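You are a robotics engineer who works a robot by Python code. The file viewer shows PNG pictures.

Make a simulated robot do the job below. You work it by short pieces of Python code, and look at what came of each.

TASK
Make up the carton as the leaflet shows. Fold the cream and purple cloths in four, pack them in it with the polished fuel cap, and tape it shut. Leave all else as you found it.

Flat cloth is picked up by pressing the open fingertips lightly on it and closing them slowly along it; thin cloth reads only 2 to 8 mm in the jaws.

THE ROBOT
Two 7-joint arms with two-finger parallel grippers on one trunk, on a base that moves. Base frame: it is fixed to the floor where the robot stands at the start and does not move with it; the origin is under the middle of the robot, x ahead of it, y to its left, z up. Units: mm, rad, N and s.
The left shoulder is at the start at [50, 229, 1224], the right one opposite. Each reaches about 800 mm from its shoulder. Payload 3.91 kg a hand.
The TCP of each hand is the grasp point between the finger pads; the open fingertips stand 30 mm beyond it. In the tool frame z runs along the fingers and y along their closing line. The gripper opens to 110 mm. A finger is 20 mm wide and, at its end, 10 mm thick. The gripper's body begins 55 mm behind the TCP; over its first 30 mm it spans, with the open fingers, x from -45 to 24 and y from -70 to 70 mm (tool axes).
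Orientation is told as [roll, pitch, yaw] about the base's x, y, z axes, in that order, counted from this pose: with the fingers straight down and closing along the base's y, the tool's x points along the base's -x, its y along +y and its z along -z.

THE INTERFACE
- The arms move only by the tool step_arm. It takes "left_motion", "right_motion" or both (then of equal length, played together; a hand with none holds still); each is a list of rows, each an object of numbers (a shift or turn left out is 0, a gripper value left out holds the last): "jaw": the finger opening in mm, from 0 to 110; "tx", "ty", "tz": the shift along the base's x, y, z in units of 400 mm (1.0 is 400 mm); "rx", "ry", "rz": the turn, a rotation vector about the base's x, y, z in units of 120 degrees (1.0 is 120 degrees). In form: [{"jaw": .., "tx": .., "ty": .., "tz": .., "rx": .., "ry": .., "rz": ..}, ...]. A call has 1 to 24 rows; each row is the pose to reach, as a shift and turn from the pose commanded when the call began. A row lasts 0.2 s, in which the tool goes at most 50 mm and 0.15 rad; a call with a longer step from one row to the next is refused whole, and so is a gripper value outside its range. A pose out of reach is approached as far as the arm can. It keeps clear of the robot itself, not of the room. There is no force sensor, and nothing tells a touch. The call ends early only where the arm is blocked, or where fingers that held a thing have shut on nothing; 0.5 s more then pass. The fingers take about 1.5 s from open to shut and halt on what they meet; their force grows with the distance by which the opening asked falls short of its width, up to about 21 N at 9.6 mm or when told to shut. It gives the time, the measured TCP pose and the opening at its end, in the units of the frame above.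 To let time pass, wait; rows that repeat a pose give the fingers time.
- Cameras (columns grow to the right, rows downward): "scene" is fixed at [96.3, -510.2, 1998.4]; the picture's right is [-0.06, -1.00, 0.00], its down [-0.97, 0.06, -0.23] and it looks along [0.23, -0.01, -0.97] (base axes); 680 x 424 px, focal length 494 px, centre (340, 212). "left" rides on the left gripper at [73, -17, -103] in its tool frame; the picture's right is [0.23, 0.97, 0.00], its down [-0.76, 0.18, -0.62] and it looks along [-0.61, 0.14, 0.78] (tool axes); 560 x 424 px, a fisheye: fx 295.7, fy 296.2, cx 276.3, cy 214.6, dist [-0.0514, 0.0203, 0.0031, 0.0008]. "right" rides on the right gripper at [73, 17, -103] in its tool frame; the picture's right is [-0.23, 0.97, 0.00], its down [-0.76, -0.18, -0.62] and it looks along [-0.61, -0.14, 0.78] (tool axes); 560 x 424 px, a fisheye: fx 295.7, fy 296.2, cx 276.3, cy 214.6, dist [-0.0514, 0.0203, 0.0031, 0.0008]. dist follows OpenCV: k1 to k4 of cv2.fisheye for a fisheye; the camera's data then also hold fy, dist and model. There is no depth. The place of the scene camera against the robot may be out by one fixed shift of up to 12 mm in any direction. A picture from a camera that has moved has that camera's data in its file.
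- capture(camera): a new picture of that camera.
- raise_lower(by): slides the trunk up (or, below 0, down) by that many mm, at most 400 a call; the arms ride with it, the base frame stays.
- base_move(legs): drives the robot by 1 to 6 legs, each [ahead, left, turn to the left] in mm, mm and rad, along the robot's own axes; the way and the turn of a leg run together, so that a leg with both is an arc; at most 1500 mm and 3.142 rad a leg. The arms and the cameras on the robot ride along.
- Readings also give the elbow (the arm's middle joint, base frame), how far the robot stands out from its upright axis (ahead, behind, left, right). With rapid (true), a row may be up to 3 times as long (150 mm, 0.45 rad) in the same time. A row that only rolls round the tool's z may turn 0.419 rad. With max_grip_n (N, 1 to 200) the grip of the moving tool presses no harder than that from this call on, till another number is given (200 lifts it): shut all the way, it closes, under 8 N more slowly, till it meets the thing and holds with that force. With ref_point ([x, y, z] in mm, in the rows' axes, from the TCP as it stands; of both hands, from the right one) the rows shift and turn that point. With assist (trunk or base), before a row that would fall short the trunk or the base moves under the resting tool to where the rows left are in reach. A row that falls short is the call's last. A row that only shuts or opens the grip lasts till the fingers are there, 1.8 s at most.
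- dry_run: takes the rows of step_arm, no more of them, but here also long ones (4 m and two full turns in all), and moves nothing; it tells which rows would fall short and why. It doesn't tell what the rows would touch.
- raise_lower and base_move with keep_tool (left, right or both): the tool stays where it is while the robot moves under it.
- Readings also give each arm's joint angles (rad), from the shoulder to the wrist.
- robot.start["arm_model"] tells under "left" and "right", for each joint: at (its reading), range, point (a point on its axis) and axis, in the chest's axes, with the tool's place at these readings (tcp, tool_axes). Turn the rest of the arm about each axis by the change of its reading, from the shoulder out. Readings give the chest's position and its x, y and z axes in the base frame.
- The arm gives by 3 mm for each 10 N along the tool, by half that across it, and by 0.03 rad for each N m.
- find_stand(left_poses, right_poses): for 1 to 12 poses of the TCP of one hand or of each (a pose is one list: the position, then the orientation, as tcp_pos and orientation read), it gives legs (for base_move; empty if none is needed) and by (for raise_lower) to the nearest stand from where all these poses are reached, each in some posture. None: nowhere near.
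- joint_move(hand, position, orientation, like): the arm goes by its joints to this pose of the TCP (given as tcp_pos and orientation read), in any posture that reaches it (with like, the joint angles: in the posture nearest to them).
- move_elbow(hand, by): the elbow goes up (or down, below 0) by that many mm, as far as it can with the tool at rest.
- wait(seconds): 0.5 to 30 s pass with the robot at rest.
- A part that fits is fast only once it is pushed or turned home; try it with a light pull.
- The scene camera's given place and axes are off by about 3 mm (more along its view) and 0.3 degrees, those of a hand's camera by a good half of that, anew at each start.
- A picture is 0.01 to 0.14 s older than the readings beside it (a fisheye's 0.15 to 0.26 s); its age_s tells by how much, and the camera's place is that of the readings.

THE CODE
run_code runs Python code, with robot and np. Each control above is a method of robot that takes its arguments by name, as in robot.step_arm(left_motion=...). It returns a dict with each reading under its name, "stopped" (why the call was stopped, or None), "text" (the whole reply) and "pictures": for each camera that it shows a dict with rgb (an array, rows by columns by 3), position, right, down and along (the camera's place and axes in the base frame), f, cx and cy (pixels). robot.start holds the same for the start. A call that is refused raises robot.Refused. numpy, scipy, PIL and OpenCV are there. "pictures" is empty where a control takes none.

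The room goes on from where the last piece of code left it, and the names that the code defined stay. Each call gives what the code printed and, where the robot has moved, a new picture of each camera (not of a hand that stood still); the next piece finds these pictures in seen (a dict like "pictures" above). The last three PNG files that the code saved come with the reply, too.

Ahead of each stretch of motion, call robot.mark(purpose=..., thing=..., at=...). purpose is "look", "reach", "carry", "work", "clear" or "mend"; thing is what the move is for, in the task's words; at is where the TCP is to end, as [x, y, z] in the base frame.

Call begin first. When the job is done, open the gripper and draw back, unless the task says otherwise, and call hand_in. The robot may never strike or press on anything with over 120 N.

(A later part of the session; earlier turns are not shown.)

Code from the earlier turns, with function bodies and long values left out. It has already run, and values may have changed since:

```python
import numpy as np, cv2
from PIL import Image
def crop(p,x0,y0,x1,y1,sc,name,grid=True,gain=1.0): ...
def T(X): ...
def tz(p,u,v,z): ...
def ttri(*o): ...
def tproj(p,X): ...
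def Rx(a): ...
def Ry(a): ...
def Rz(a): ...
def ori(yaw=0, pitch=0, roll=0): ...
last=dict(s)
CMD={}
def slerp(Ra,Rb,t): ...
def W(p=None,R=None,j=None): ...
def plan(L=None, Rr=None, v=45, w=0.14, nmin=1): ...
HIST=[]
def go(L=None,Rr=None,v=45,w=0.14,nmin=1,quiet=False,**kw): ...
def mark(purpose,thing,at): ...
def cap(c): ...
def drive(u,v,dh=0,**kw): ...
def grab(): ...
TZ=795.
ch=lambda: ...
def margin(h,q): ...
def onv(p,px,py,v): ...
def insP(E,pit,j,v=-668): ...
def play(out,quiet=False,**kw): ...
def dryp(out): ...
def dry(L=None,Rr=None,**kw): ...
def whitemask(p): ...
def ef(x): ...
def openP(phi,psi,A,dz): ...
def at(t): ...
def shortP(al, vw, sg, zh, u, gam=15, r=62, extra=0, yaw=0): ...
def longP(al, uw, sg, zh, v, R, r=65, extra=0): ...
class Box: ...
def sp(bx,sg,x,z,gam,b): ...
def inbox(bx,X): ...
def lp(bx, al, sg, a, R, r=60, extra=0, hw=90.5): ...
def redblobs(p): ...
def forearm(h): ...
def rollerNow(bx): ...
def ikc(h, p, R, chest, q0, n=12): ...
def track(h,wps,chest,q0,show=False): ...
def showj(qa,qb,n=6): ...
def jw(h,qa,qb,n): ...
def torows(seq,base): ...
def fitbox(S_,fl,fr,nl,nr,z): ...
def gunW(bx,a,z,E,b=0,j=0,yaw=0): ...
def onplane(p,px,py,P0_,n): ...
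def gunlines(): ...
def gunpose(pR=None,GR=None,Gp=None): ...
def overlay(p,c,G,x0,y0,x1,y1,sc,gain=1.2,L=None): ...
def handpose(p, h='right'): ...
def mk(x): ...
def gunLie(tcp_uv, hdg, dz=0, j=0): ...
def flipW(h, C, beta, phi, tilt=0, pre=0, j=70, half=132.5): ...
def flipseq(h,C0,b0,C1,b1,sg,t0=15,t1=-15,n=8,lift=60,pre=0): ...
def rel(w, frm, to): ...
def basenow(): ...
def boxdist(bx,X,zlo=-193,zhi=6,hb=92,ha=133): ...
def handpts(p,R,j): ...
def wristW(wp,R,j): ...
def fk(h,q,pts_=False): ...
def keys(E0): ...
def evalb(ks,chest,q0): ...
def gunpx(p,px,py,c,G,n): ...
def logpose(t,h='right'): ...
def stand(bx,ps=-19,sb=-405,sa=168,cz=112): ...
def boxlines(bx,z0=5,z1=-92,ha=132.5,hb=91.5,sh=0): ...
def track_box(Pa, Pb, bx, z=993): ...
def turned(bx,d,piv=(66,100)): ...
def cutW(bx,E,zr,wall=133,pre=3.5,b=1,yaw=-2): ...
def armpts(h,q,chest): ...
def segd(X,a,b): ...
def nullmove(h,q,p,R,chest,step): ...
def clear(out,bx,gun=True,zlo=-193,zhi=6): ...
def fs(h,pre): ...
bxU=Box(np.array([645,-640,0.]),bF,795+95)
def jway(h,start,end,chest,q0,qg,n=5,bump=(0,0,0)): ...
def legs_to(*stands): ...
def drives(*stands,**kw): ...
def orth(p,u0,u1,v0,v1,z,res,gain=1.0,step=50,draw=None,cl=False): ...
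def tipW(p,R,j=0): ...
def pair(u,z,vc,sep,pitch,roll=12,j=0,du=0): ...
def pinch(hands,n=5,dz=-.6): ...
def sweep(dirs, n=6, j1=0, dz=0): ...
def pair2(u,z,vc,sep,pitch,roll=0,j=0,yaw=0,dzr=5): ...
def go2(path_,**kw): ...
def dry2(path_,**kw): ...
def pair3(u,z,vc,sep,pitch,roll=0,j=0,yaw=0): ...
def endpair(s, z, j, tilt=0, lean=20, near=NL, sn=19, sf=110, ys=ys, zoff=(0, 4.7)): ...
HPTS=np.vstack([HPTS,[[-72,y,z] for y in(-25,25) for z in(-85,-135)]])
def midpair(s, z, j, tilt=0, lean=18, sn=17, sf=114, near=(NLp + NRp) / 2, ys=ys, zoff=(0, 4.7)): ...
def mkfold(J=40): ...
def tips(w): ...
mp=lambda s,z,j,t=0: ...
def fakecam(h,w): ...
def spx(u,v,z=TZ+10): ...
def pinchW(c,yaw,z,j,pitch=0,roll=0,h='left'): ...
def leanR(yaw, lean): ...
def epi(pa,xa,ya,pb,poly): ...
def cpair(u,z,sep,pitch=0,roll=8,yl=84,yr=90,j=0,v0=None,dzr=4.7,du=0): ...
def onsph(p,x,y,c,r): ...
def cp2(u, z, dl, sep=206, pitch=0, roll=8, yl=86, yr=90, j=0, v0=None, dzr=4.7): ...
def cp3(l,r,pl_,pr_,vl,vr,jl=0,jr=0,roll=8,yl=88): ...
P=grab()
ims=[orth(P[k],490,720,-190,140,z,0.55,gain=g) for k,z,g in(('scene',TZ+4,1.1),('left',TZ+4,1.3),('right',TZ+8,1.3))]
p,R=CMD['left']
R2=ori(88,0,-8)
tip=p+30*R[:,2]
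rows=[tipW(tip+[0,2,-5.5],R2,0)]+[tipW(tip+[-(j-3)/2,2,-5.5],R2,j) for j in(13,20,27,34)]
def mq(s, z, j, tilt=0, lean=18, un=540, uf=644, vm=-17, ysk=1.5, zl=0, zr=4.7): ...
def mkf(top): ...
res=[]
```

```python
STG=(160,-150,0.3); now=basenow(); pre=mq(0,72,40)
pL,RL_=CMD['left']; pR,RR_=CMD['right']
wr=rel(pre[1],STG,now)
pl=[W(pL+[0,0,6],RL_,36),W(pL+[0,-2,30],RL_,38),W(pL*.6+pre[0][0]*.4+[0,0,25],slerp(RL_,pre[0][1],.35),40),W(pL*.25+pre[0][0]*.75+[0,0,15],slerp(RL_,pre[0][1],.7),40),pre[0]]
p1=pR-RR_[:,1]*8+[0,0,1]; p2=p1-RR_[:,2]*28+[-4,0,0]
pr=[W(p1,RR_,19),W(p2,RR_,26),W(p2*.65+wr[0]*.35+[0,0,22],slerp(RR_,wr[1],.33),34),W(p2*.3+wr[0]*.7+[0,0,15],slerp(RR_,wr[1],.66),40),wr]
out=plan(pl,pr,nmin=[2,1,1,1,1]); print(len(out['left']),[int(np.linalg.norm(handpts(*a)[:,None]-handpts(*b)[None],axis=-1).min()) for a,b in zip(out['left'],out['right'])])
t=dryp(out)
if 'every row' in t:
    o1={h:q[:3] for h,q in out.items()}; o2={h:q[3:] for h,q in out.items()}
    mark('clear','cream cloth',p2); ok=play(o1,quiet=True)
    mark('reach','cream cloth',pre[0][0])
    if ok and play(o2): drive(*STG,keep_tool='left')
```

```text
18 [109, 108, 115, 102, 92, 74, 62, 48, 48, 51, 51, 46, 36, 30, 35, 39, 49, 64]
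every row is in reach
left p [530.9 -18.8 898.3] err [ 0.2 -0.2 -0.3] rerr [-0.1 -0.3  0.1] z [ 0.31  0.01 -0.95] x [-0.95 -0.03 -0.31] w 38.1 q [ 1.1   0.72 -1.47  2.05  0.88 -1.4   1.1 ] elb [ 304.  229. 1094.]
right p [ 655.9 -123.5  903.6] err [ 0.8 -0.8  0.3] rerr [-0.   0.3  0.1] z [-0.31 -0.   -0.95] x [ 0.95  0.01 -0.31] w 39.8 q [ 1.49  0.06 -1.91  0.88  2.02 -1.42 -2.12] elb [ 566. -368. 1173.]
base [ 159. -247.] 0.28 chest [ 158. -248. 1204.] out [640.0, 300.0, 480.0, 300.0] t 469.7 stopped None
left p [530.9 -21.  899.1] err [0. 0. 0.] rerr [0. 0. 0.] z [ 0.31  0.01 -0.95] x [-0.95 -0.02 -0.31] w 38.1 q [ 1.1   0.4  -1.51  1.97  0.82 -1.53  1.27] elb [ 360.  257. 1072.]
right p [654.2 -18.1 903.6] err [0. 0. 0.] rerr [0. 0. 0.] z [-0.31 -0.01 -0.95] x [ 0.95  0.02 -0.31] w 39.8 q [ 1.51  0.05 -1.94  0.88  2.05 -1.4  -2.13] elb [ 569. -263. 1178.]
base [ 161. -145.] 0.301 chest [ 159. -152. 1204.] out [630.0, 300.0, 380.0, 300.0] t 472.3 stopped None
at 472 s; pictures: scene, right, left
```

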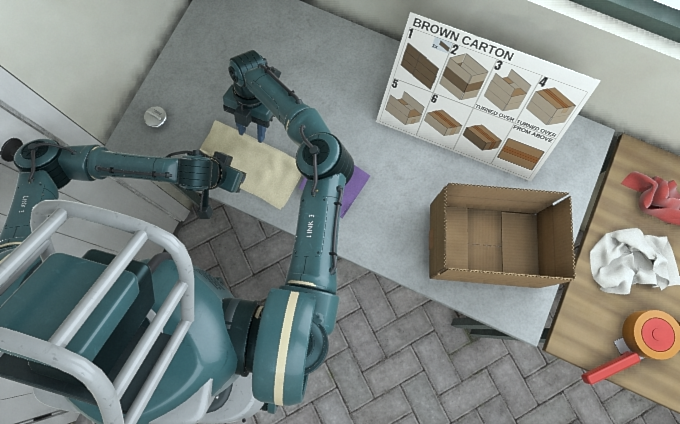

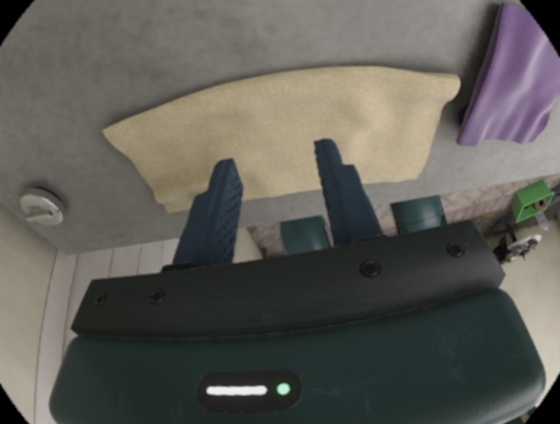

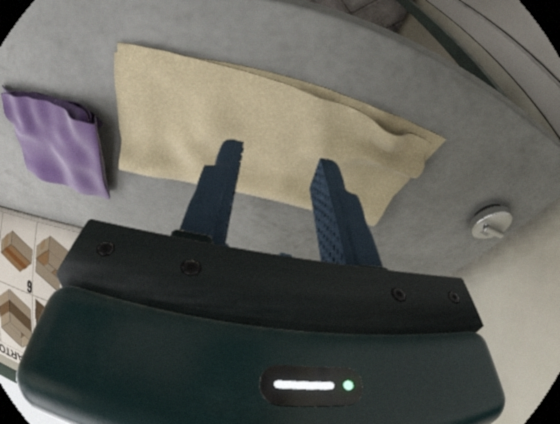

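```python
P=grab(); pin=mq(0,4,40); dr=tips(pin[0])+tips(pin[1])
a=orth(P['left'],490,700,-190,150,TZ+5,0.5,gain=1.3,draw=dr); b=orth(P['right'],490,700,-190,150,TZ+10,0.5,gain=1.3,draw=dr)
Image.fromarray(np.vstack([a,b])).save('o.png'); print(np.round(dr,1)[[4,6,12,14]])
```

```text
[[531.  -38.6 799. ]
 [530.    1.4 799. ]
 [653.    4.6 803.7]
 [654.  -35.4 803.7]]
at 472 s; pictures: o.png
```

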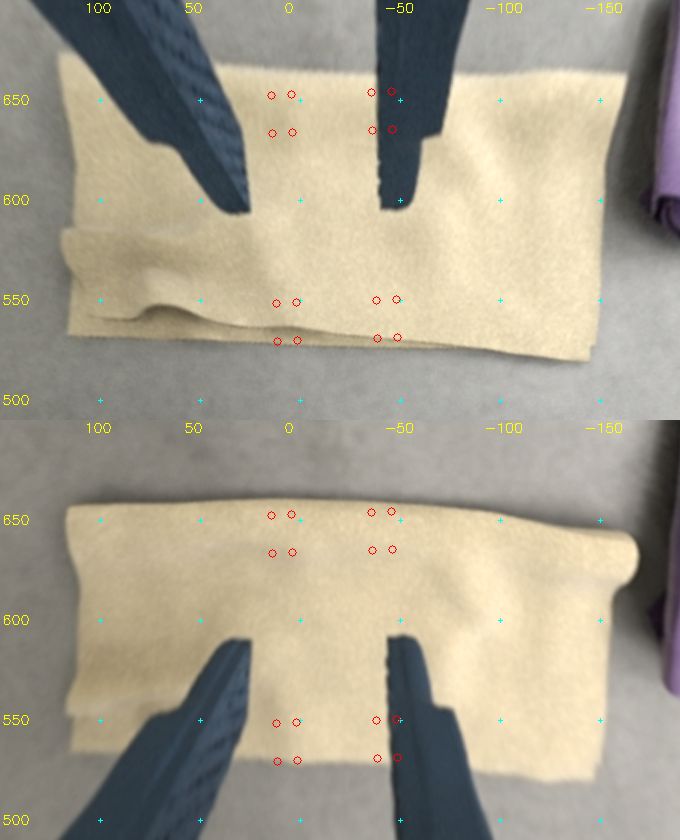

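```python
mc=lambda s,z,j,t=0: mq(s,z,j,t,lean=20,un=546,uf=642,vm=-17,ysk=-0.5)
pin=mc(0,4,40); print(np.linalg.norm(handpts(*pin[0])[:,None]-handpts(*pin[1])[None],axis=-1).min())
mark('reach','cream cloth',pin[0][0])
go2([mc(0,25,40),mc(0,10,40),pin])
```

```text
39.63222524440675
left p [535.8 -16.1 832. ] err [0.1 0.4 1.4] rerr [ 0.1 -0.3 -0.1] z [ 0.35 -0.   -0.94] x [-0.94  0.01 -0.35] w 38.1 q [ 0.99  0.41 -1.59  1.86  0.66 -1.37  1.22] elb [ 342.  254. 1044.]
right p [652.1 -17.3 837.2] err [-0.1  0.3  1.9] rerr [ 0.1  0.2 -0.1] z [-0.35  0.   -0.94] x [ 0.94 -0.01 -0.35] w 39.8 q [ 1.34 -0.03 -1.93  0.66  2.01 -1.38 -2.22] elb [ 552. -242. 1128.]
base [ 161. -145.] 0.301 chest [ 158. -152. 1204.] out [630.0, 300.0, 380.0, 300.0] t 473.7 stopped None
at 474 s; pictures: scene, right, left
```

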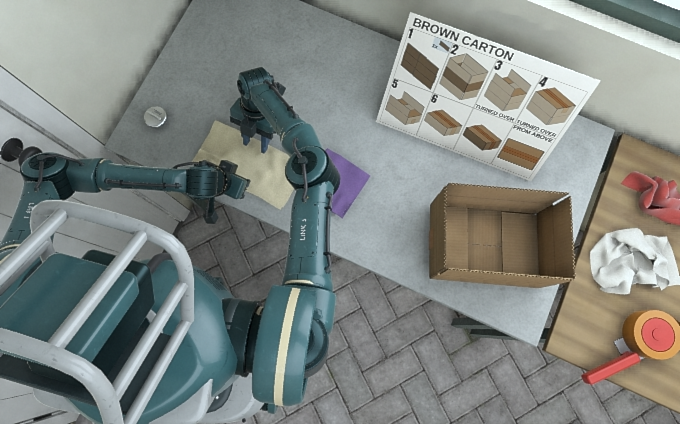

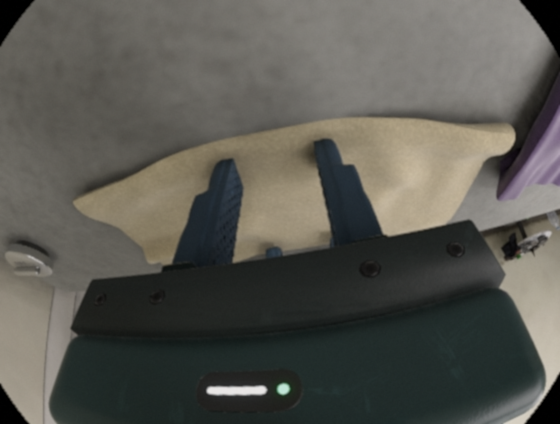

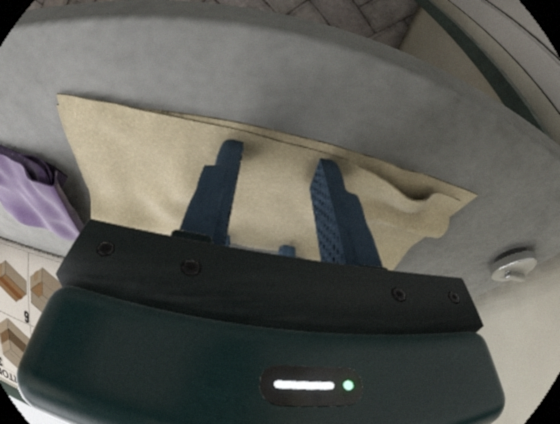

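```python
mark('work','cream cloth',pin[0][0])
o={}
for h,dz in(('left',-1.1),('right',-0.6)):
    p,R=CMD[h]; o[h]=[(p+[0,0,dz*min(1,(i+1)/2)],R,j) for i,j in enumerate((33,26,19,13,0))]
if play(o):
    print(last['left_width'],last['right_width'])
    mark('work','cream cloth',mc(35,140,0)[0][0])
    go2([mc(0,15,0),mc(0,40,0),mc(3,70,0)],v=25)
```

```text
left p [536.3 -16.7 832. ] err [ 0.6 -0.2  2.5] rerr [ 0.1 -0.3 -0.3] z [ 0.35 -0.   -0.94] x [-0.94  0.01 -0.35] w 4.2 q [ 0.99  0.41 -1.59  1.86  0.66 -1.36  1.22] elb [ 342.  254. 1044.]
right p [652.  -16.2 837.4] err [-0.3  1.3  2.7] rerr [ 0.1 -0.  -0.1] z [-0.34  0.01 -0.94] x [ 0.94 -0.01 -0.34] w 5.0 q [ 1.34 -0.03 -1.92  0.67  2.01 -1.38 -2.22] elb [ 552. -242. 1128.]
base [ 161. -145.] 0.301 chest [ 158. -152. 1204.] out [630.0, 300.0, 380.0, 300.0] t 480.7 stopped None
4.2 5.0
left p [536.1 -13.2 896.8] err [0.3 0.3 0.2] rerr [ 0.2  0.  -0.2] z [ 0.34 -0.   -0.94] x [-0.94  0.01 -0.34] w 3.9 q [ 1.1   0.43 -1.52  1.98  0.79 -1.49  1.23] elb [ 355.  264. 1073.]
right p [652.  -14.  901.4] err [-0.3  0.5  0.1] rerr [-0.1  0.2  0.1] z [-0.34  0.   -0.94] x [ 0.94 -0.01 -0.34] w 4.5 q [ 1.49  0.03 -1.93  0.84  2.07 -1.43 -2.12] elb [ 567. -258. 1171.]
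base [ 161. -145.] 0.301 chest [ 159. -151. 1203.] out [630.0, 300.0, 390.0, 300.0] t 482.4 stopped None
at 482 s; pictures: scene, right, left
```

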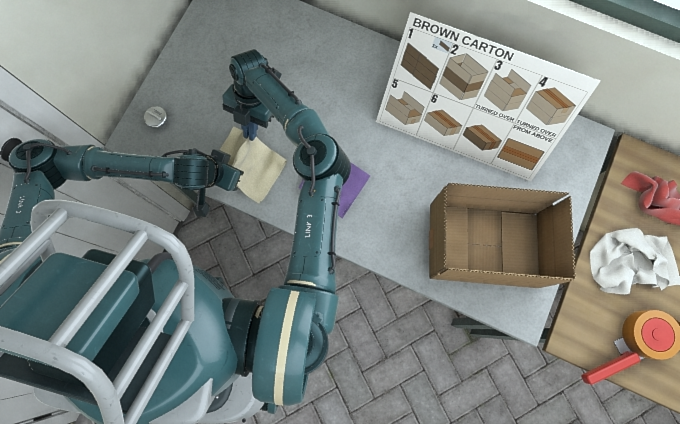

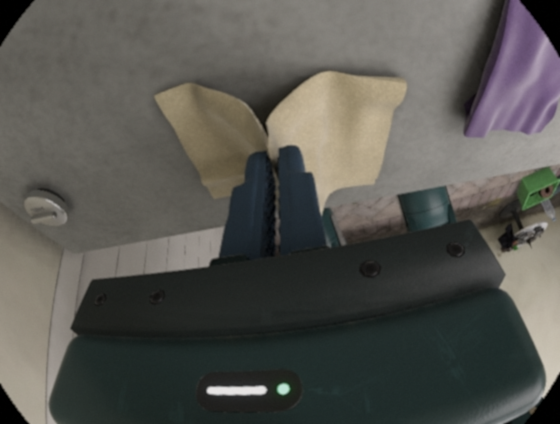

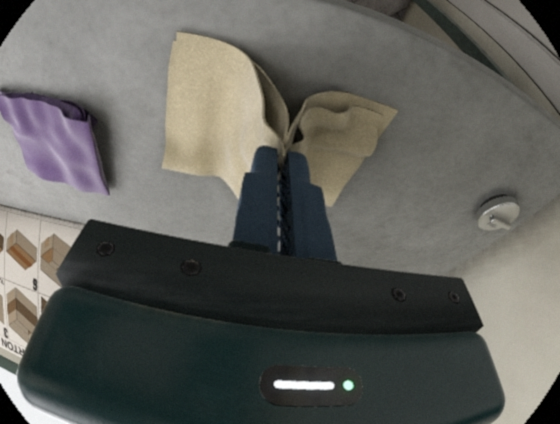

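```python
go2([mc(12,105,0),mc(28,132,0),mc(38,140,0)],v=28)
```

```text
left p [536.5  21.5 966.8] err [ 0.4 -0.   0.2] rerr [ 0.   0.  -0.1] z [ 0.34 -0.   -0.94] x [-0.94  0.01 -0.34] w 3.9 q [ 1.2   0.53 -1.38  2.08  0.97 -1.58  1.17] elb [ 347.  293. 1107.]
right p [652.7  20.8 971.4] err [0.1 0.4 0.1] rerr [0.  0.2 0.2] z [-0.34  0.   -0.94] x [ 0.94 -0.01 -0.34] w 4.5 q [ 1.58 -0.07 -1.87  0.72  2.11 -1.56 -2.11] elb [ 557. -227. 1201.]
base [ 161. -145.] 0.301 chest [ 159. -151. 1203.] out [650.0, 300.0, 430.0, 300.0] t 483.9 stopped None
at 484 s; pictures: scene, right, left
```

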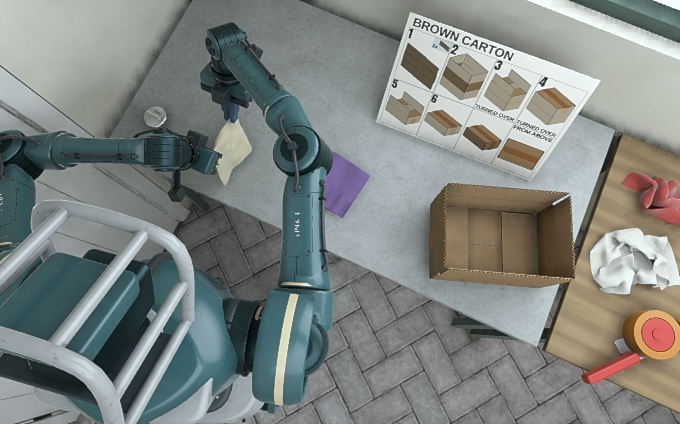

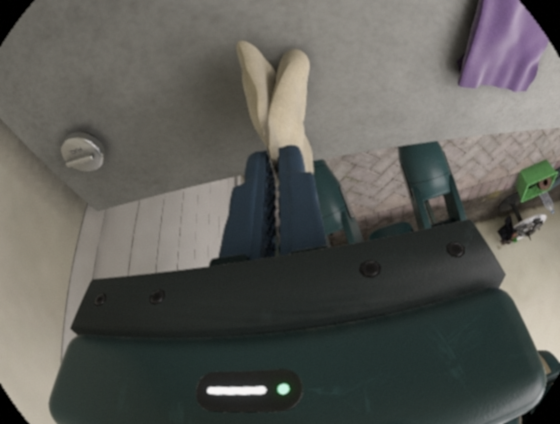

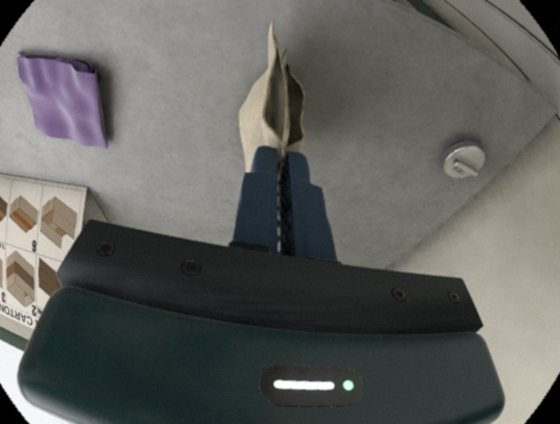

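```python
lay3=[mc(28,127,0,1),mc(10,115,0,3),mc(-16,96,0,7),mc(-50,61,0,12),mc(-80,32,0,16),mc(-97,17,0,18),mc(-105,10,0,18)]
rel3=[mc(-109,12,12,18),mc(-114,13.5,22,18),mc(-119,15,30,18),mc(-131,20,30,17),mc(-138,40,30,13),mc(-137,75,30,8)]
t=dry2(lay3+rel3)
mark('work','cream cloth',lay3[-1][0][0])
if 'every row' in t: go2(lay3,v=28)
```

```text
every row is in reach
left p [ 535.  -130.4  835.4] err [ 0.2 -0.2  0.2] rerr [0.  0.  0.1] z [ 0.34  0.29 -0.89] x [-0.94  0.11 -0.32] w 4.2 q [ 1.04 -0.12 -1.74  1.53  0.65 -1.71  1.35] elb [ 407.  106. 1047.]
right p [ 650.8 -130.6  840.9] err [-0.5  0.6  1. ] rerr [-0.2  0.   0.1] z [-0.34  0.29 -0.89] x [ 0.94  0.1  -0.33] w 4.8 q [ 1.36  0.55 -1.88  1.29  2.02 -1.08 -2.34] elb [ 572. -415. 1141.]
base [ 161. -145.] 0.301 chest [ 159. -152. 1203.] out [590.0, 300.0, 300.0, 440.0] t 489.2 stopped None
at 489 s; pictures: scene, right, left
```

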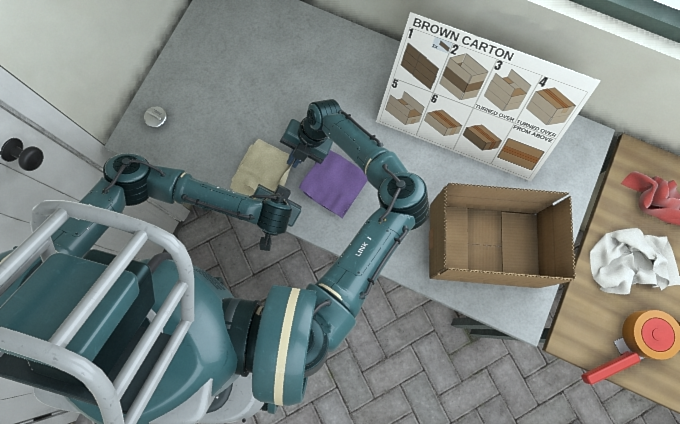

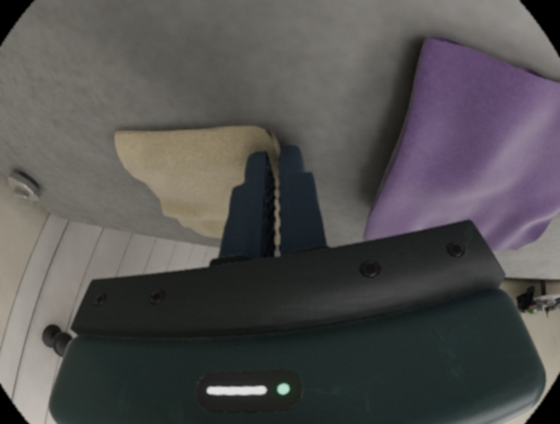

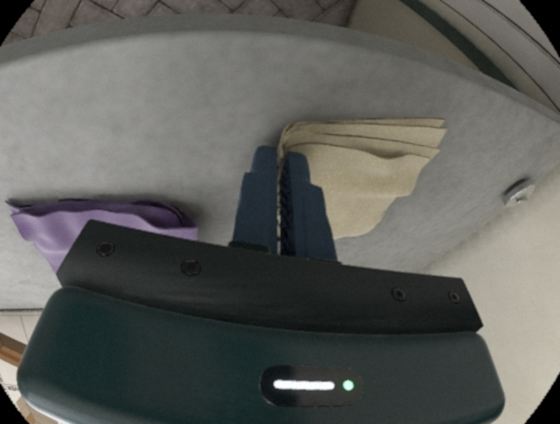

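```python
rel3=[mc(-109,12,12,18),mc(-113,13.5,20,18),mc(-116,15,26,18),mc(-126,24,26,17),mc(-131,44,28,13),mc(-130,78,30,6)]
mark('clear','cream cloth',rel3[-1][0][0])
go2(rel3,v=40)
```

```text
left p [ 535.  -149.9  904.9] err [ 0.4 -0.4  0.4] rerr [-0.  0.  0.] z [ 0.34  0.1  -0.93] x [-0.94  0.04 -0.34] w 30.2 q [ 1.11 -0.06 -1.57  1.71  0.75 -1.71  1.38] elb [ 414.  127. 1064.]
right p [ 651.3 -150.9  909.2] err [ 0.2 -0.5  0. ] rerr [-0.1  0.1 -0.1] z [-0.34  0.1  -0.93] x [ 0.94  0.03 -0.34] w 30.2 q [ 1.57  0.55 -1.96  1.39  2.02 -1.28 -2.15] elb [ 579. -414. 1196.]
base [ 161. -145.] 0.301 chest [ 159. -152. 1202.] out [590.0, 300.0, 300.0, 440.0] t 491.0 stopped None
at 491 s; pictures: scene, right, left
```

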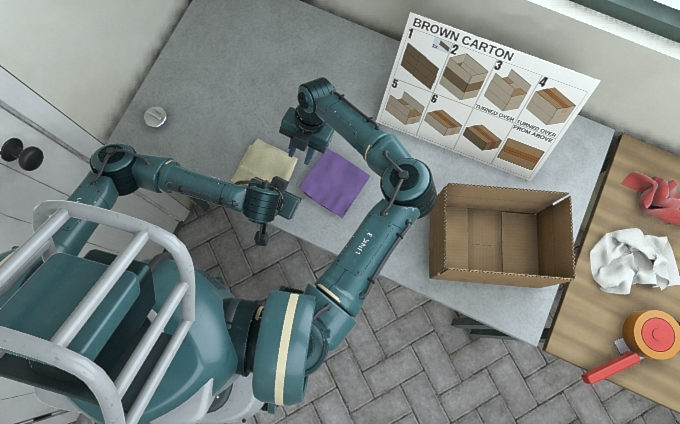

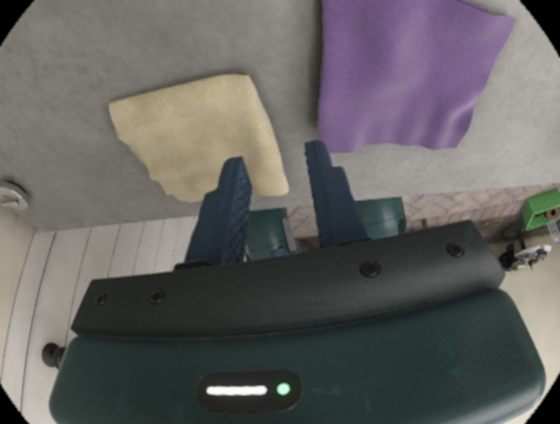

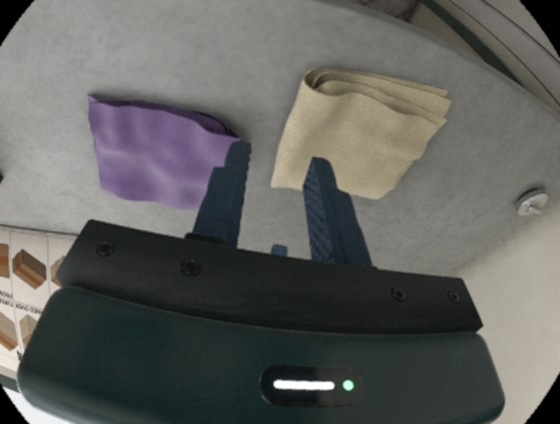

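```python
P=grab(); PF=P
a=orth(P['left'],490,740,-330,30,TZ+10,0.5,gain=1.3); b=orth(P['right'],490,740,-330,30,TZ+14,0.5,gain=1.3)
Image.fromarray(np.vstack([a,b])).save('o.png')
crop(P['scene'],415,170,595,300,8,'s.png',gain=1.3)
print(HPTS.round().tolist())
```

```text
[[-45.0, -70.0, -55.0], [-45.0, -70.0, -85.0], [-45.0, 0.0, -55.0], [-45.0, 0.0, -85.0], [-45.0, 70.0, -55.0], [-45.0, 70.0, -85.0], [24.0, -70.0, -55.0], [24.0, -70.0, -85.0], [24.0, 0.0, -55.0], [24.0, 0.0, -85.0], [24.0, 70.0, -55.0], [24.0, 70.0, -85.0], [95.0, -35.0, -85.0], [95.0, -35.0, -125.0], [95.0, 35.0, -85.0], [95.0, 35.0, -125.0], [55.0, 0.0, -130.0], [55.0, 0.0, -190.0], [55.0, 0.0, -235.0], [39.0, 39.0, -130.0], [39.0, 39.0, -190.0], [39.0, 39.0, -235.0], [0.0, 55.0, -130.0], [0.0, 55.0, -190.0], [0.0, 55.0, -235.0], [-39.0, 39.0, -130.0], [-39.0, 39.0, -190.0], [-39.0, 39.0, -235.0], [-55.0, 0.0, -130.0], [-55.0, 0.0, -190.0], [-55.0, 0.0, -235.0], [-39.0, -39.0, -130.0], [-39.0, -39.0, -190.0], [-39.0, -39.0, -235.0], [-0.0, -55.0, -130.0], [-0.0, -55.0, -190.0], [-0.0, -55.0, -235.0], [39.0, -39.0, -130.0], [39.0, -39.0, -190.0], [39.0, -39.0, -235.0], [-72.0, -25.0, -85.0], [-72.0, -25.0, -135.0], [-72.0, 25.0, -85.0], [-72.0, 25.0, -135.0]]
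at 491 s; pictures: o.png, s.png
```

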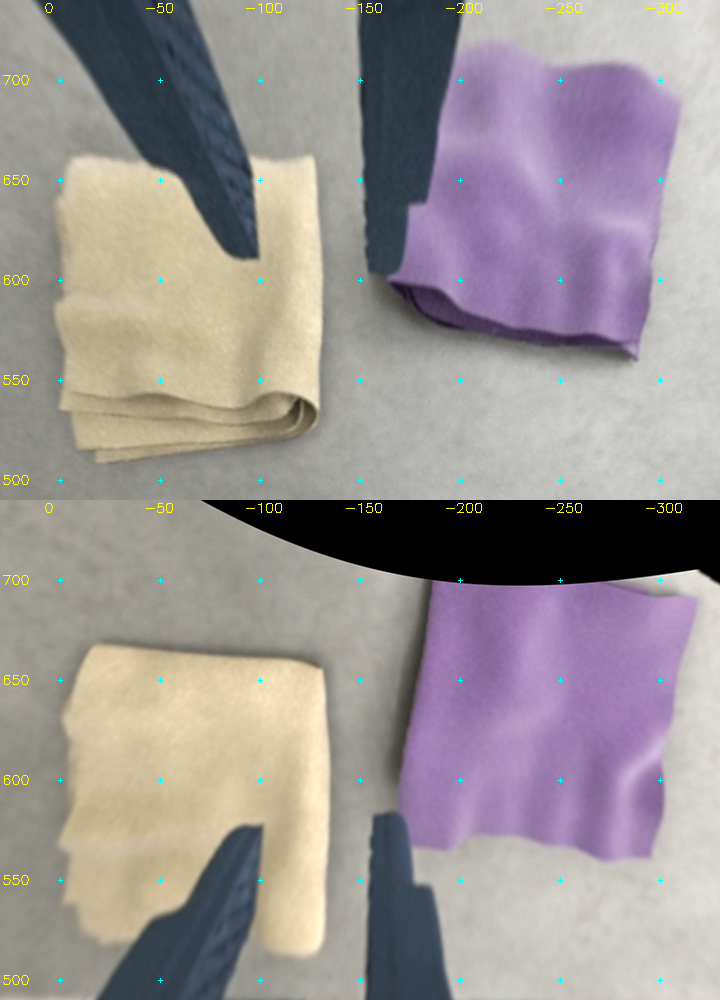

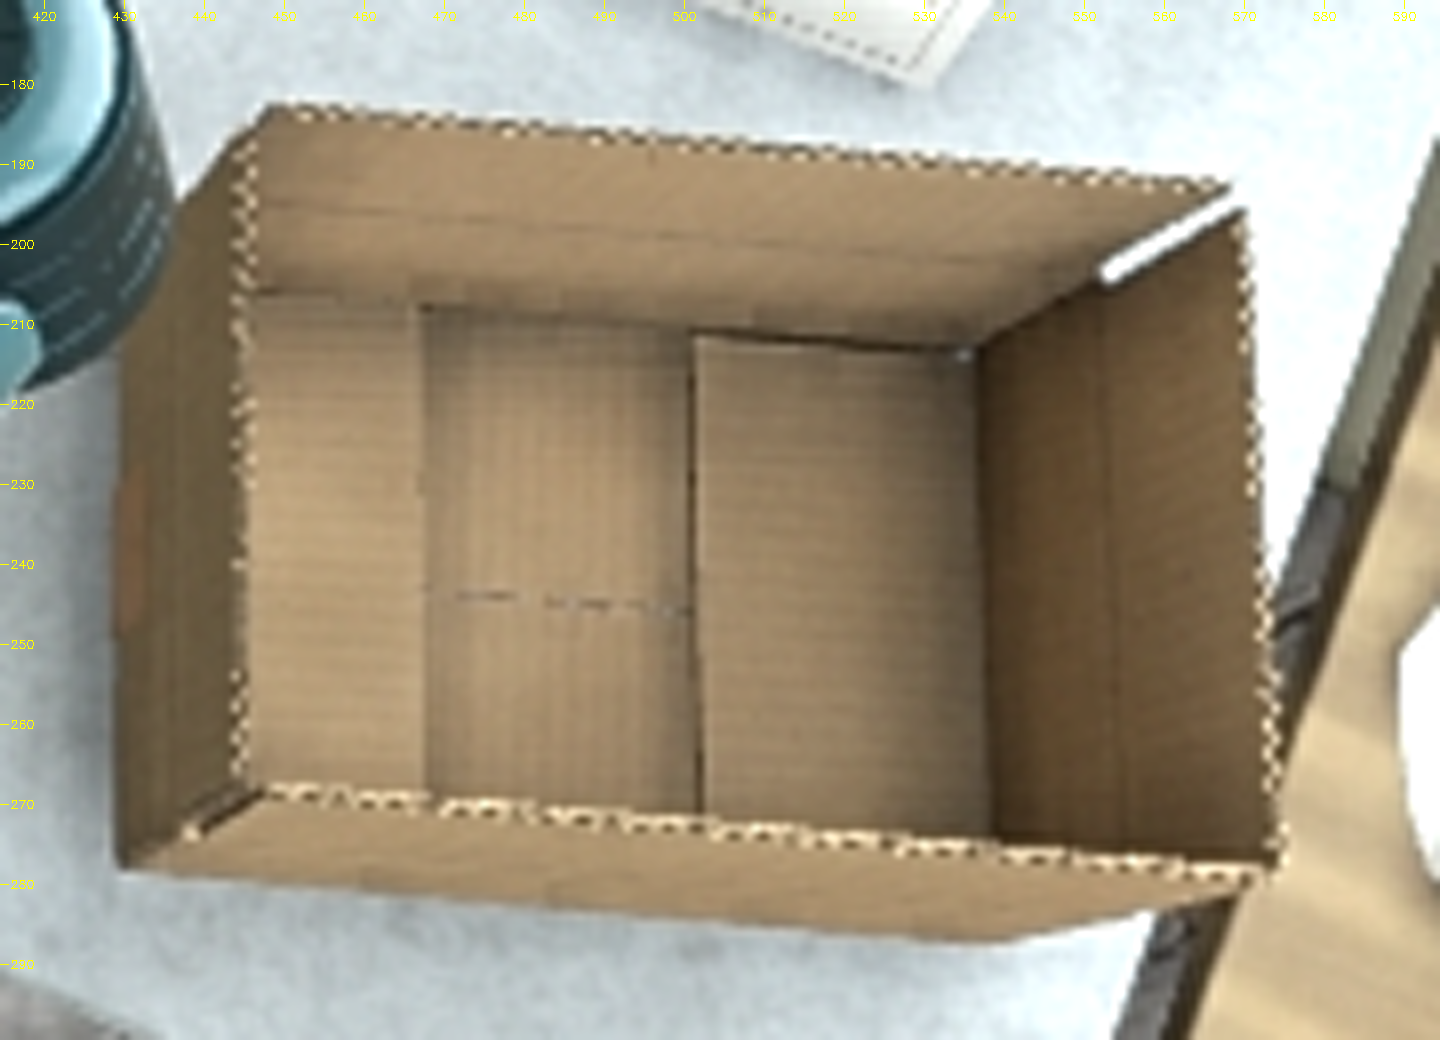

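```python
S=PF['scene']
for z in(980,987,994): print(z); c_,b_=fitbox(S,(447,183),(570,193),(444,268),(574,279),z)
print('floor far-right',tz(S,536.5,213.5,TZ+7).round(1),'outer near-left',tz(S,429.5,278,TZ).round(1),'outer near-right',tz(S,539,287,TZ).round(1))
def boxwire(bx,sh=0,zs=(-95,0,96),ha=132.5,hb=91.5):
    f=lambda b,a,z: bx.p(b,a+sh*b,z); L=[]
    for z in zs: L.append(np.array([f(hb,ha,z),f(hb,-ha,z),f(-hb,-ha,z),f(-hb,ha,z),f(hb,ha,z)]))
    for sb in(-1,1):
        for sa in(-1,1): L.append(np.array([f(sb*hb,sa*ha,zs[0]),f(sb*hb,sa*ha,zs[-1])]))
    return L
cand=[]
for i,Hh in enumerate(HIST[-75:]):
    for k in('left','right'):
        if k in Hh:
            p=Hh[k]; q=tproj(p,np.array([bxU.p(91,132,-95),bxU.p(-91,132,-95),bxU.p(91,132,0),bxU.p(-91,132,0)])); d=np.linalg.norm(T(p['position'])-bxU.p(0,132,0))
            if ((q>[0,0])&(q<[560,300])).all() and (bxU.p(0,132,-50)-T(p['position']))@T(p['along'])>0: cand.append((int(d),len(HIST)-75+i,k))
print(sorted(cand)[:12])
```

```text
980
corners [[ 698.  -483.9  980. ]
 [ 788.2 -730.7  980. ]
 [ 526.  -547.2  980. ]
 [ 617.6 -797.8  980. ]] len 264.8 wid 183.3 beta 20.1 20.8
987
corners [[ 695.4 -483.4  987. ]
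 [ 785.  -728.5  987. ]
 [ 524.6 -546.2  987. ]
 [ 615.6 -795.1  987. ]] len 263.0 wid 182.0 beta 20.1 20.8
994
corners [[ 692.9 -482.8  994. ]
 [ 781.9 -726.2  994. ]
 [ 523.3 -545.2  994. ]
 [ 613.6 -792.4  994. ]] len 261.2 wid 180.8 beta 20.1 20.8
floor far-right [ 783.3 -729.8  802. ] outer near-left [ 524.6 -550.7  795. ] outer near-right [ 616.2 -799.1  795. ]
[(145, 115, 'left'), (160, 114, 'left'), (248, 149, 'right'), (248, 152, 'right'), (391, 115, 'right'), (395, 114, 'right'), (446, 136, 'right'), (449, 141, 'right'), (641, 122, 'left')]
at 491 s; pictures: none, as the robot has not moved
```

```python
bxS=Box((657,-640),20.3,890)
def wire(p,bx,name=None,sc=2,gain=1.3,box=None,**kw):
    x0,y0,x1,y1=box or (0,0,p['rgb'].shape[1],p['rgb'].shape[0])
    im=cv2.resize(np.clip(p['rgb'][y0:y1,x0:x1]*gain,0,255).astype(np.uint8),None,fx=sc,fy=sc,interpolation=cv2.INTER_CUBIC)
    for l in boxwire(bx,**kw):
        l=np.vstack([np.linspace(l[i],l[i+1],20) for i in range(len(l)-1)]); ok=(l-T(p['position']))@T(p['along'])>5
        q=((tproj(p,l)-[x0,y0]+.5)*sc*8).astype(np.int32)
        for i in range(len(q)-1):
            if ok[i] and ok[i+1]: cv2.line(im,tuple(q[i]),tuple(q[i+1]),(0,255,0),1,cv2.LINE_AA,3)
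    if name: Image.fromarray(im).save(name)
    return im
idx=[(i,k) for i,Hh in enumerate(HIST) for k in('left','right') if k in Hh and i>=150 and i<=154]
print([(i,k,T(HIST[i][k]['position']).round().tolist()) for i,k in idx])
a=wire(HIST[152]['right'],bxS,box=(0,40,200,380),sc=3); b=wire(HIST[153]['left'],bxS,box=(400,40,560,380),sc=3) 
c=wire(HIST[153]['right'],bxS,box=(0,40,200,380),sc=3)
Image.fromarray(np.hstack([a,c,b])).save('c.png')
```

```text
[(151, 'left', [546.0, -39.0, 1016.0]), (152, 'right', [444.0, -393.0, 1043.0]), (153, 'left', [803.0, -225.0, 978.0]), (153, 'right', [488.0, -195.0, 982.0]), (154, 'left', [804.0, -226.0, 909.0]), (154, 'right', [482.0, -195.0, 911.0])]
at 491 s; pictures: c.png
```

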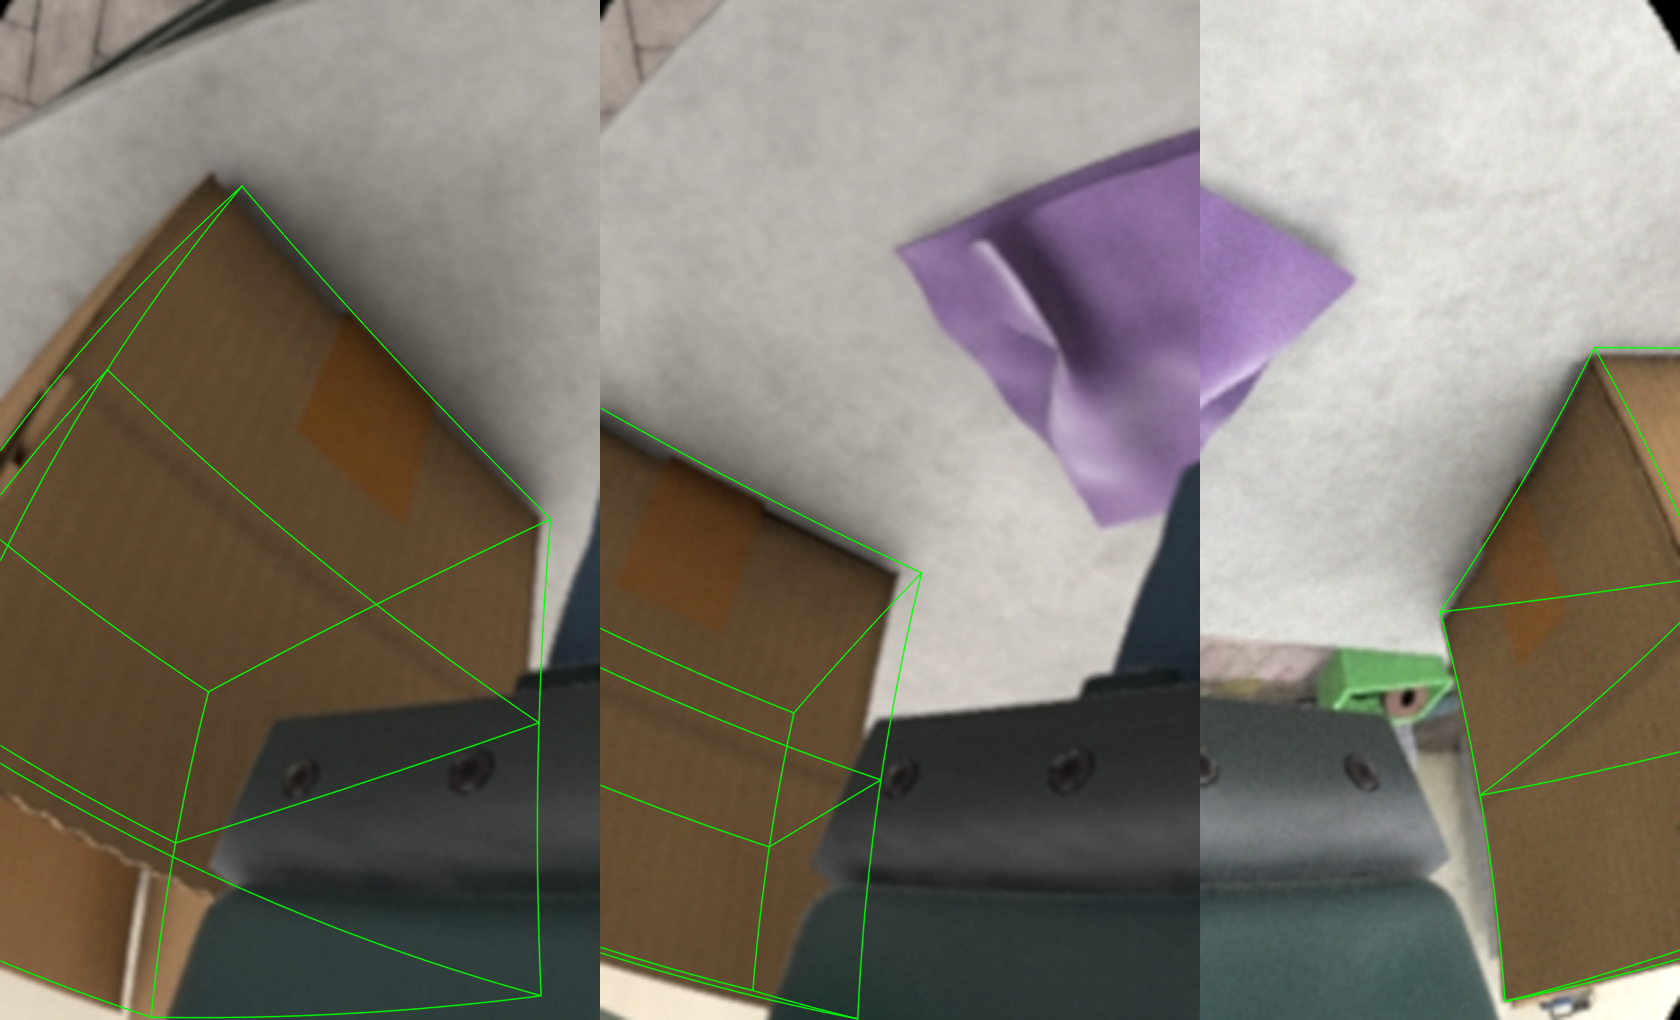

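```python
bxR=Box((650,-643),20.3,895); FLOOR=-88
def inner_clear(bx,w,top=97,ha=129.5,hb=88.5):
    # least distance of the hand to the carton's walls and flaps
    f=np.array([[x,y,z] for x in np.linspace(-45,24,4) for y in np.linspace(-70,70,11) for z in(-55,-70,-85)])
    wr=np.array([[r*np.cos(t),r*np.sin(t),z] for t in np.linspace(0,2*np.pi,16,endpoint=False) for z,r in((-110,48),(-130,45),(-145,45),(-160,50),(-190,55))])
    X=np.vstack([handpts(*w)[[*range(16),*range(40,len(HPTS)+24)]],w[0]+np.vstack([f,wr])@w[1].T]); q=(X-bx.c)@bx.R-[0,0,bx.zh]
    db=np.maximum(np.maximum(hb-np.abs(q[:,0]),np.abs(q[:,0])-hb-3),0); da=np.maximum(np.maximum(ha-np.abs(q[:,1]),np.abs(q[:,1])-ha-3),0); dz=np.maximum(q[:,2]-top,0)
    out_=(np.abs(q[:,0])>hb)|(np.abs(q[:,1])>ha)
    d=np.hypot(np.minimum(db,da),dz); d[out_&(dz==0)]=-1
    return round(float(d.min()),1)
def inpose(bx,b,a,z,th,cam,j=0,lean=7):
    # z above the floor; th>0: fingers point to the far side; cam=-1: camera towards -a
    R=Ry(-th)@Rz(90 if cam<0 else -90)@ori(0,lean); return bx.tip(b,a,FLOOR+z,R,j)
def laypath(bx,a,cam,sg):
    P_=[(-45,325,-8),(-50,220,-12),(-58,150,-18),(-60,121,-20),(-48,106,-19),(-28,86,-12),(-2,58,-1),(24,30,11),(44,13,21)]
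    return [inpose(bx,sg*b,a,z,sg*th,cam) for b,z,th in P_]
lp1=laypath(bxR,58,-1,1); lp2=laypath(bxR,-58,1,-1)
for L_ in(lp1,lp2):
    dense=[(a[0]+(b[0]-a[0])*t,slerp(a[1],b[1],t),0) for a,b in zip(L_[:-1],L_[1:]) for t in(0,.5)]+[L_[-1]]
    print([inner_clear(bxR,w_) for w_ in dense])
def spine(c,yaw,sg,cam_far,s,z,th,j,lean=7):
    # c: point on the fold's outer edge; sg=+1: the fold is on the cloth's left; s: towards the outside
    R=Rz(yaw)@Rx(-sg*th)@Rz(180 if cam_far else 0)@ori(0,lean); return tipW(np.array([c[0],c[1],TZ+z])+Rz(yaw)@[0,sg*s,0],R,j)
gp=spine((642,-177),-9,1,True,-9.5,14.5,15,28); gc=spine((594,-133),0,-1,False,-9.5,14.5,15,28)
for S_ in[(190,-330,0.0),(200,-360,0.1),(190,-400,0.2),(170,-400,0.1),(200,-420,0.3)]:
    c=np.array([S_[0],S_[1],1230,S_[2]])
    print(S_,track('right',lp1,c,np.array([1.6,0.4,-1.7,1.5,1.7,-1.3,-1.0])),track('right',[gc],c,np.array([1.3,0.1,-1.7,1.5,1.0,-1.3,1.3])),track('right',lp2,c,np.array([1.6,0.4,-1.7,1.5,1.7,-1.3,1.7])))
Rcap=Rz(-45)@ori(0,-15); wc=tipW((600,255,TZ+10),Rcap,84)
print(ikc('left',wc[0],wc[1],np.r_[ch(),basenow()[2]],np.array([1.2,0.4,-1.5,1.1,1.3,-1.4,-0.3])),handpts(*wc)[:,1].max())
```

```text
[143.9, 93.0, 45.0, 22.7, 18.7, 17.8, 16.8, 22.8, 20.8, 9.4, 9.0, 13.2, 14.1, 14.1, 11.3, 9.6, 8.3]
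[143.9, 93.0, 45.0, 22.7, 18.7, 17.8, 16.8, 22.8, 20.8, 9.4, 9.0, 13.2, 14.1, 14.1, 11.3, 9.6, 8.3]
(190, -330, 0.0) (0.29, 0.3) (0.16, 0.5) (0.4, 0.5)
(200, -360, 0.1) (0.27, 0.3) (0.18, 0.3) (0.35, 0.5)
(190, -400, 0.2) (0.27, 0.4) (0.15, 0.2) (0.32, 0.5)
(170, -400, 0.1) (0.32, 0.4) (0.03, 7.9) (0.39, 0.5)
(200, -420, 0.3) (0.23, 0.4) (0.22, 0.1) (0.26, 0.5)
(array([ 1.256,  0.466, -1.627,  1.029,  1.302, -1.491, -0.468]), 0.1867728804657801, 0.02650643898859741, array([ 361.935,  278.104, 1112.476])) 323.58848330368477
at 491 s; pictures: none, as the robot has not moved
```

```python
wch=tipW((605,250,TZ+70),Rcap,84); gph=spine((642,-177),-9,1,True,-4,55,15,28)
pL,RL_=CMD['left']; pR,RR_=CMD['right']
pl=[W(pL*.65+wch[0]*.35+[-10,0,15],slerp(RL_,Rcap,.2),50),W(pL*.3+wch[0]*.7+[0,0,15],slerp(RL_,Rcap,.65),70),wch]
pr=[W(pR*.8+gph[0]*.2,slerp(RR_,gph[1],.15),28),W(pR*.4+gph[0]*.6,slerp(RR_,gph[1],.6),28),gph]
out=plan(pl,pr); print(len(out['left']),[int(np.linalg.norm(handpts(*a)[:,None]-handpts(*b)[None],axis=-1).min()) for a,b in zip(out['left'],out['right'])])
track('left',pl,np.r_[ch(),basenow()[2]],np.array(last['left_joint angles']),True)
t=dryp(out); mark('reach','polished fuel cap',wch[0])
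if 'every row' in t: play(out)
```

```text
11 [37, 29, 46, 52, 56, 72, 97, 123, 156, 192, 218]
    [ 1.32  0.34 -1.63  1.86  1.04 -1.5   1.07] 0.5 0.1 elb [ 389.  249. 1126.]
    [ 1.43  0.52 -1.69  1.56  1.37 -1.46  0.25] 0.54 0.1 elb [ 362.  294. 1159.]
    [ 1.43  0.49 -1.75  1.13  1.45 -1.53 -0.42] 0.47 0.0 elb [ 367.  288. 1159.]
every row is in reach
left p [610.4 243.6 893.5] err [-0.1 -0.9 -0.5] rerr [-0.1  0.1  0.1] z [-0.18  0.18 -0.97] x [-0.68  0.68  0.26] w 84.3 q [ 1.31  0.51 -1.53  1.13  1.29 -1.63 -0.44] elb [ 360.  289. 1132.]
right p [ 646.2 -173.3  878.8] err [-0.   0.6  0. ] rerr [-0.  -0.1  0.2] z [-0.16 -0.24 -0.96] x [ 0.98 -0.18 -0.12] w 30.2 q [ 1.62  0.41 -2.13  1.44  1.79 -1.32 -1.72] elb [ 584. -374. 1208.]
base [ 161. -145.] 0.301 chest [ 159. -151. 1204.] out [620.0, 300.0, 420.0, 410.0] t 494.3 stopped None
at 494 s; pictures: scene, right, left
```

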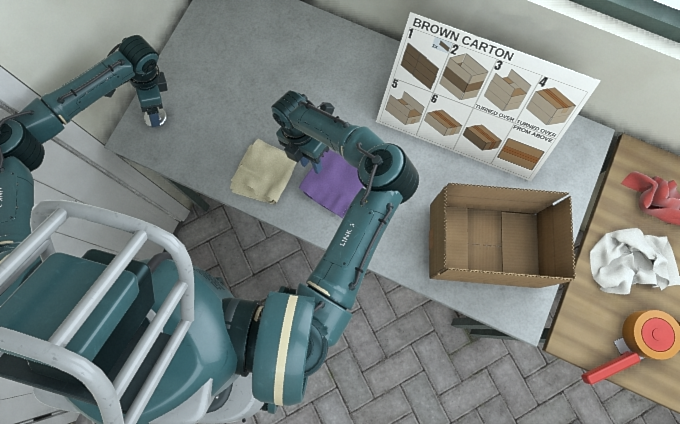

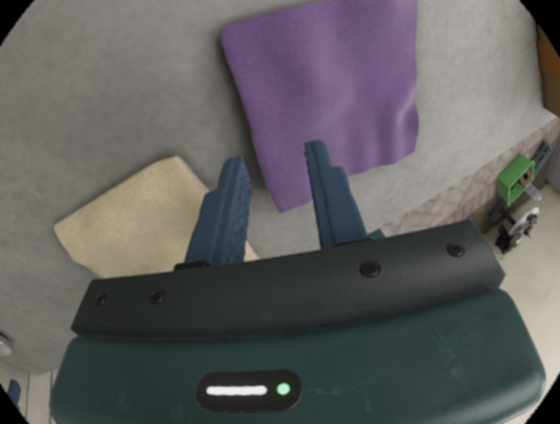

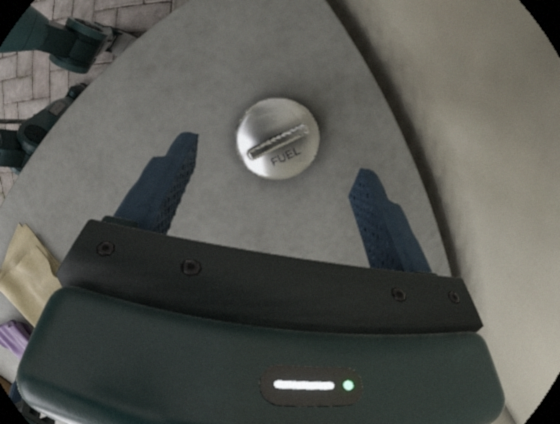

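```python
P=grab()
rim=np.array([tz(P['left'],x,y,815) for x,y in((236,138),(320,138),(278,97),(278,180),(249,109),(308,168))]); print(rim.round(1),rim.mean(0).round(1))
print('far spine corner',ttri((P['right'],220,30),(PF['right'],323,-8)) if False else '', 'near spine corner',ttri((P['right'],280,212),(PF['right'],329,152)))
a=orth(P['right'],540,740,-320,-120,TZ+18,0.3,gain=1.5,draw=tips(gp),step=20); b=orth(P['left'],540,740,160,360,815,0.3,gain=1.3,draw=tips(wc),step=20)
Image.fromarray(np.hstack([a,b])).save('o.png'); print(np.round(tips(gp),1))
```

```text
[[585.7 232.9 815. ]
 [616.6 281.  815. ]
 [577.5 271.5 815. ]
 [626.6 240.6 815. ]
 [574.  251.1 815. ]
 [630.6 262.9 815. ]] [601.8 256.7 815. ]
far spine corner  near spine corner (array([ 624.926, -173.635,  862.583]), array([2.6, 2.6]))
[[ 632.9 -171.2  807.1]
 [ 634.4 -161.6  804.5]
 [ 628.6 -197.9  814.3]
 [ 627.1 -207.4  816.9]
 [ 652.4 -174.9  804.7]
 [ 653.9 -165.4  802.1]
 [ 648.2 -201.6  811.9]
 [ 646.6 -211.1  814.5]]
at 494 s; pictures: o.png
```

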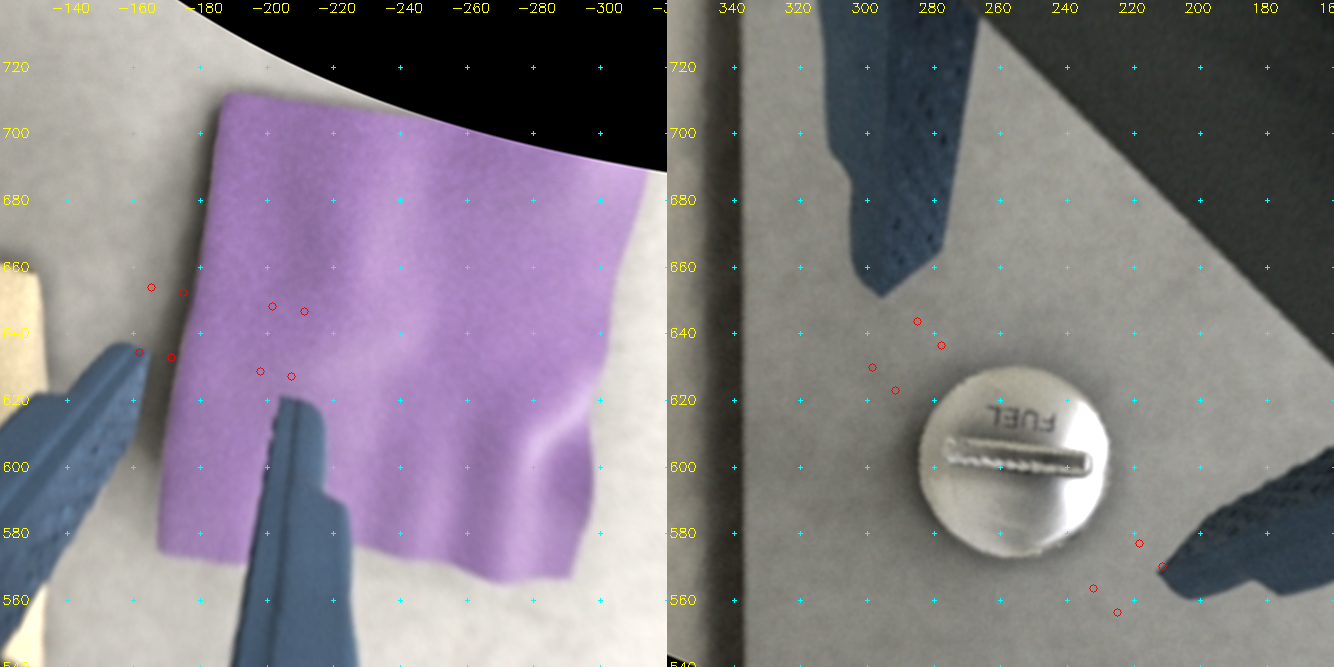

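```python
wc=tipW((599.6,258,TZ+10),Rcap,76); cP_=(642,-175)
gp=spine(cP_,-9,1,True,-9.5,14.5,15,28); gp1=spine(cP_,-9,1,True,-6,28,15,28)
mark('reach','purple cloth',gp[0])
go([W(wc[0]+[1,-1,25],Rcap,78),wc],[gp1,gp],v=35)
```

```text
left p [605.4 252.2 833.6] err [ 0.3 -0.3 -0.4] rerr [0.  0.2 0.1] z [-0.19  0.18 -0.97] x [-0.68  0.68  0.26] w 75.3 q [ 1.23  0.47 -1.57  1.02  1.26 -1.51 -0.48] elb [ 360.  278. 1108.]
right p [ 645.9 -176.6  839.8] err [0.5 0.7 1.5] rerr [ 0.1 -0.2  0.2] z [-0.16 -0.23 -0.96] x [ 0.98 -0.18 -0.11] w 29.7 q [ 1.55  0.38 -2.16  1.38  1.76 -1.26 -1.74] elb [ 584. -365. 1187.]
base [ 161. -145.] 0.301 chest [ 158. -151. 1204.] out [620.0, 300.0, 410.0, 400.0] t 495.9 stopped None
at 496 s; pictures: scene, right, left
```

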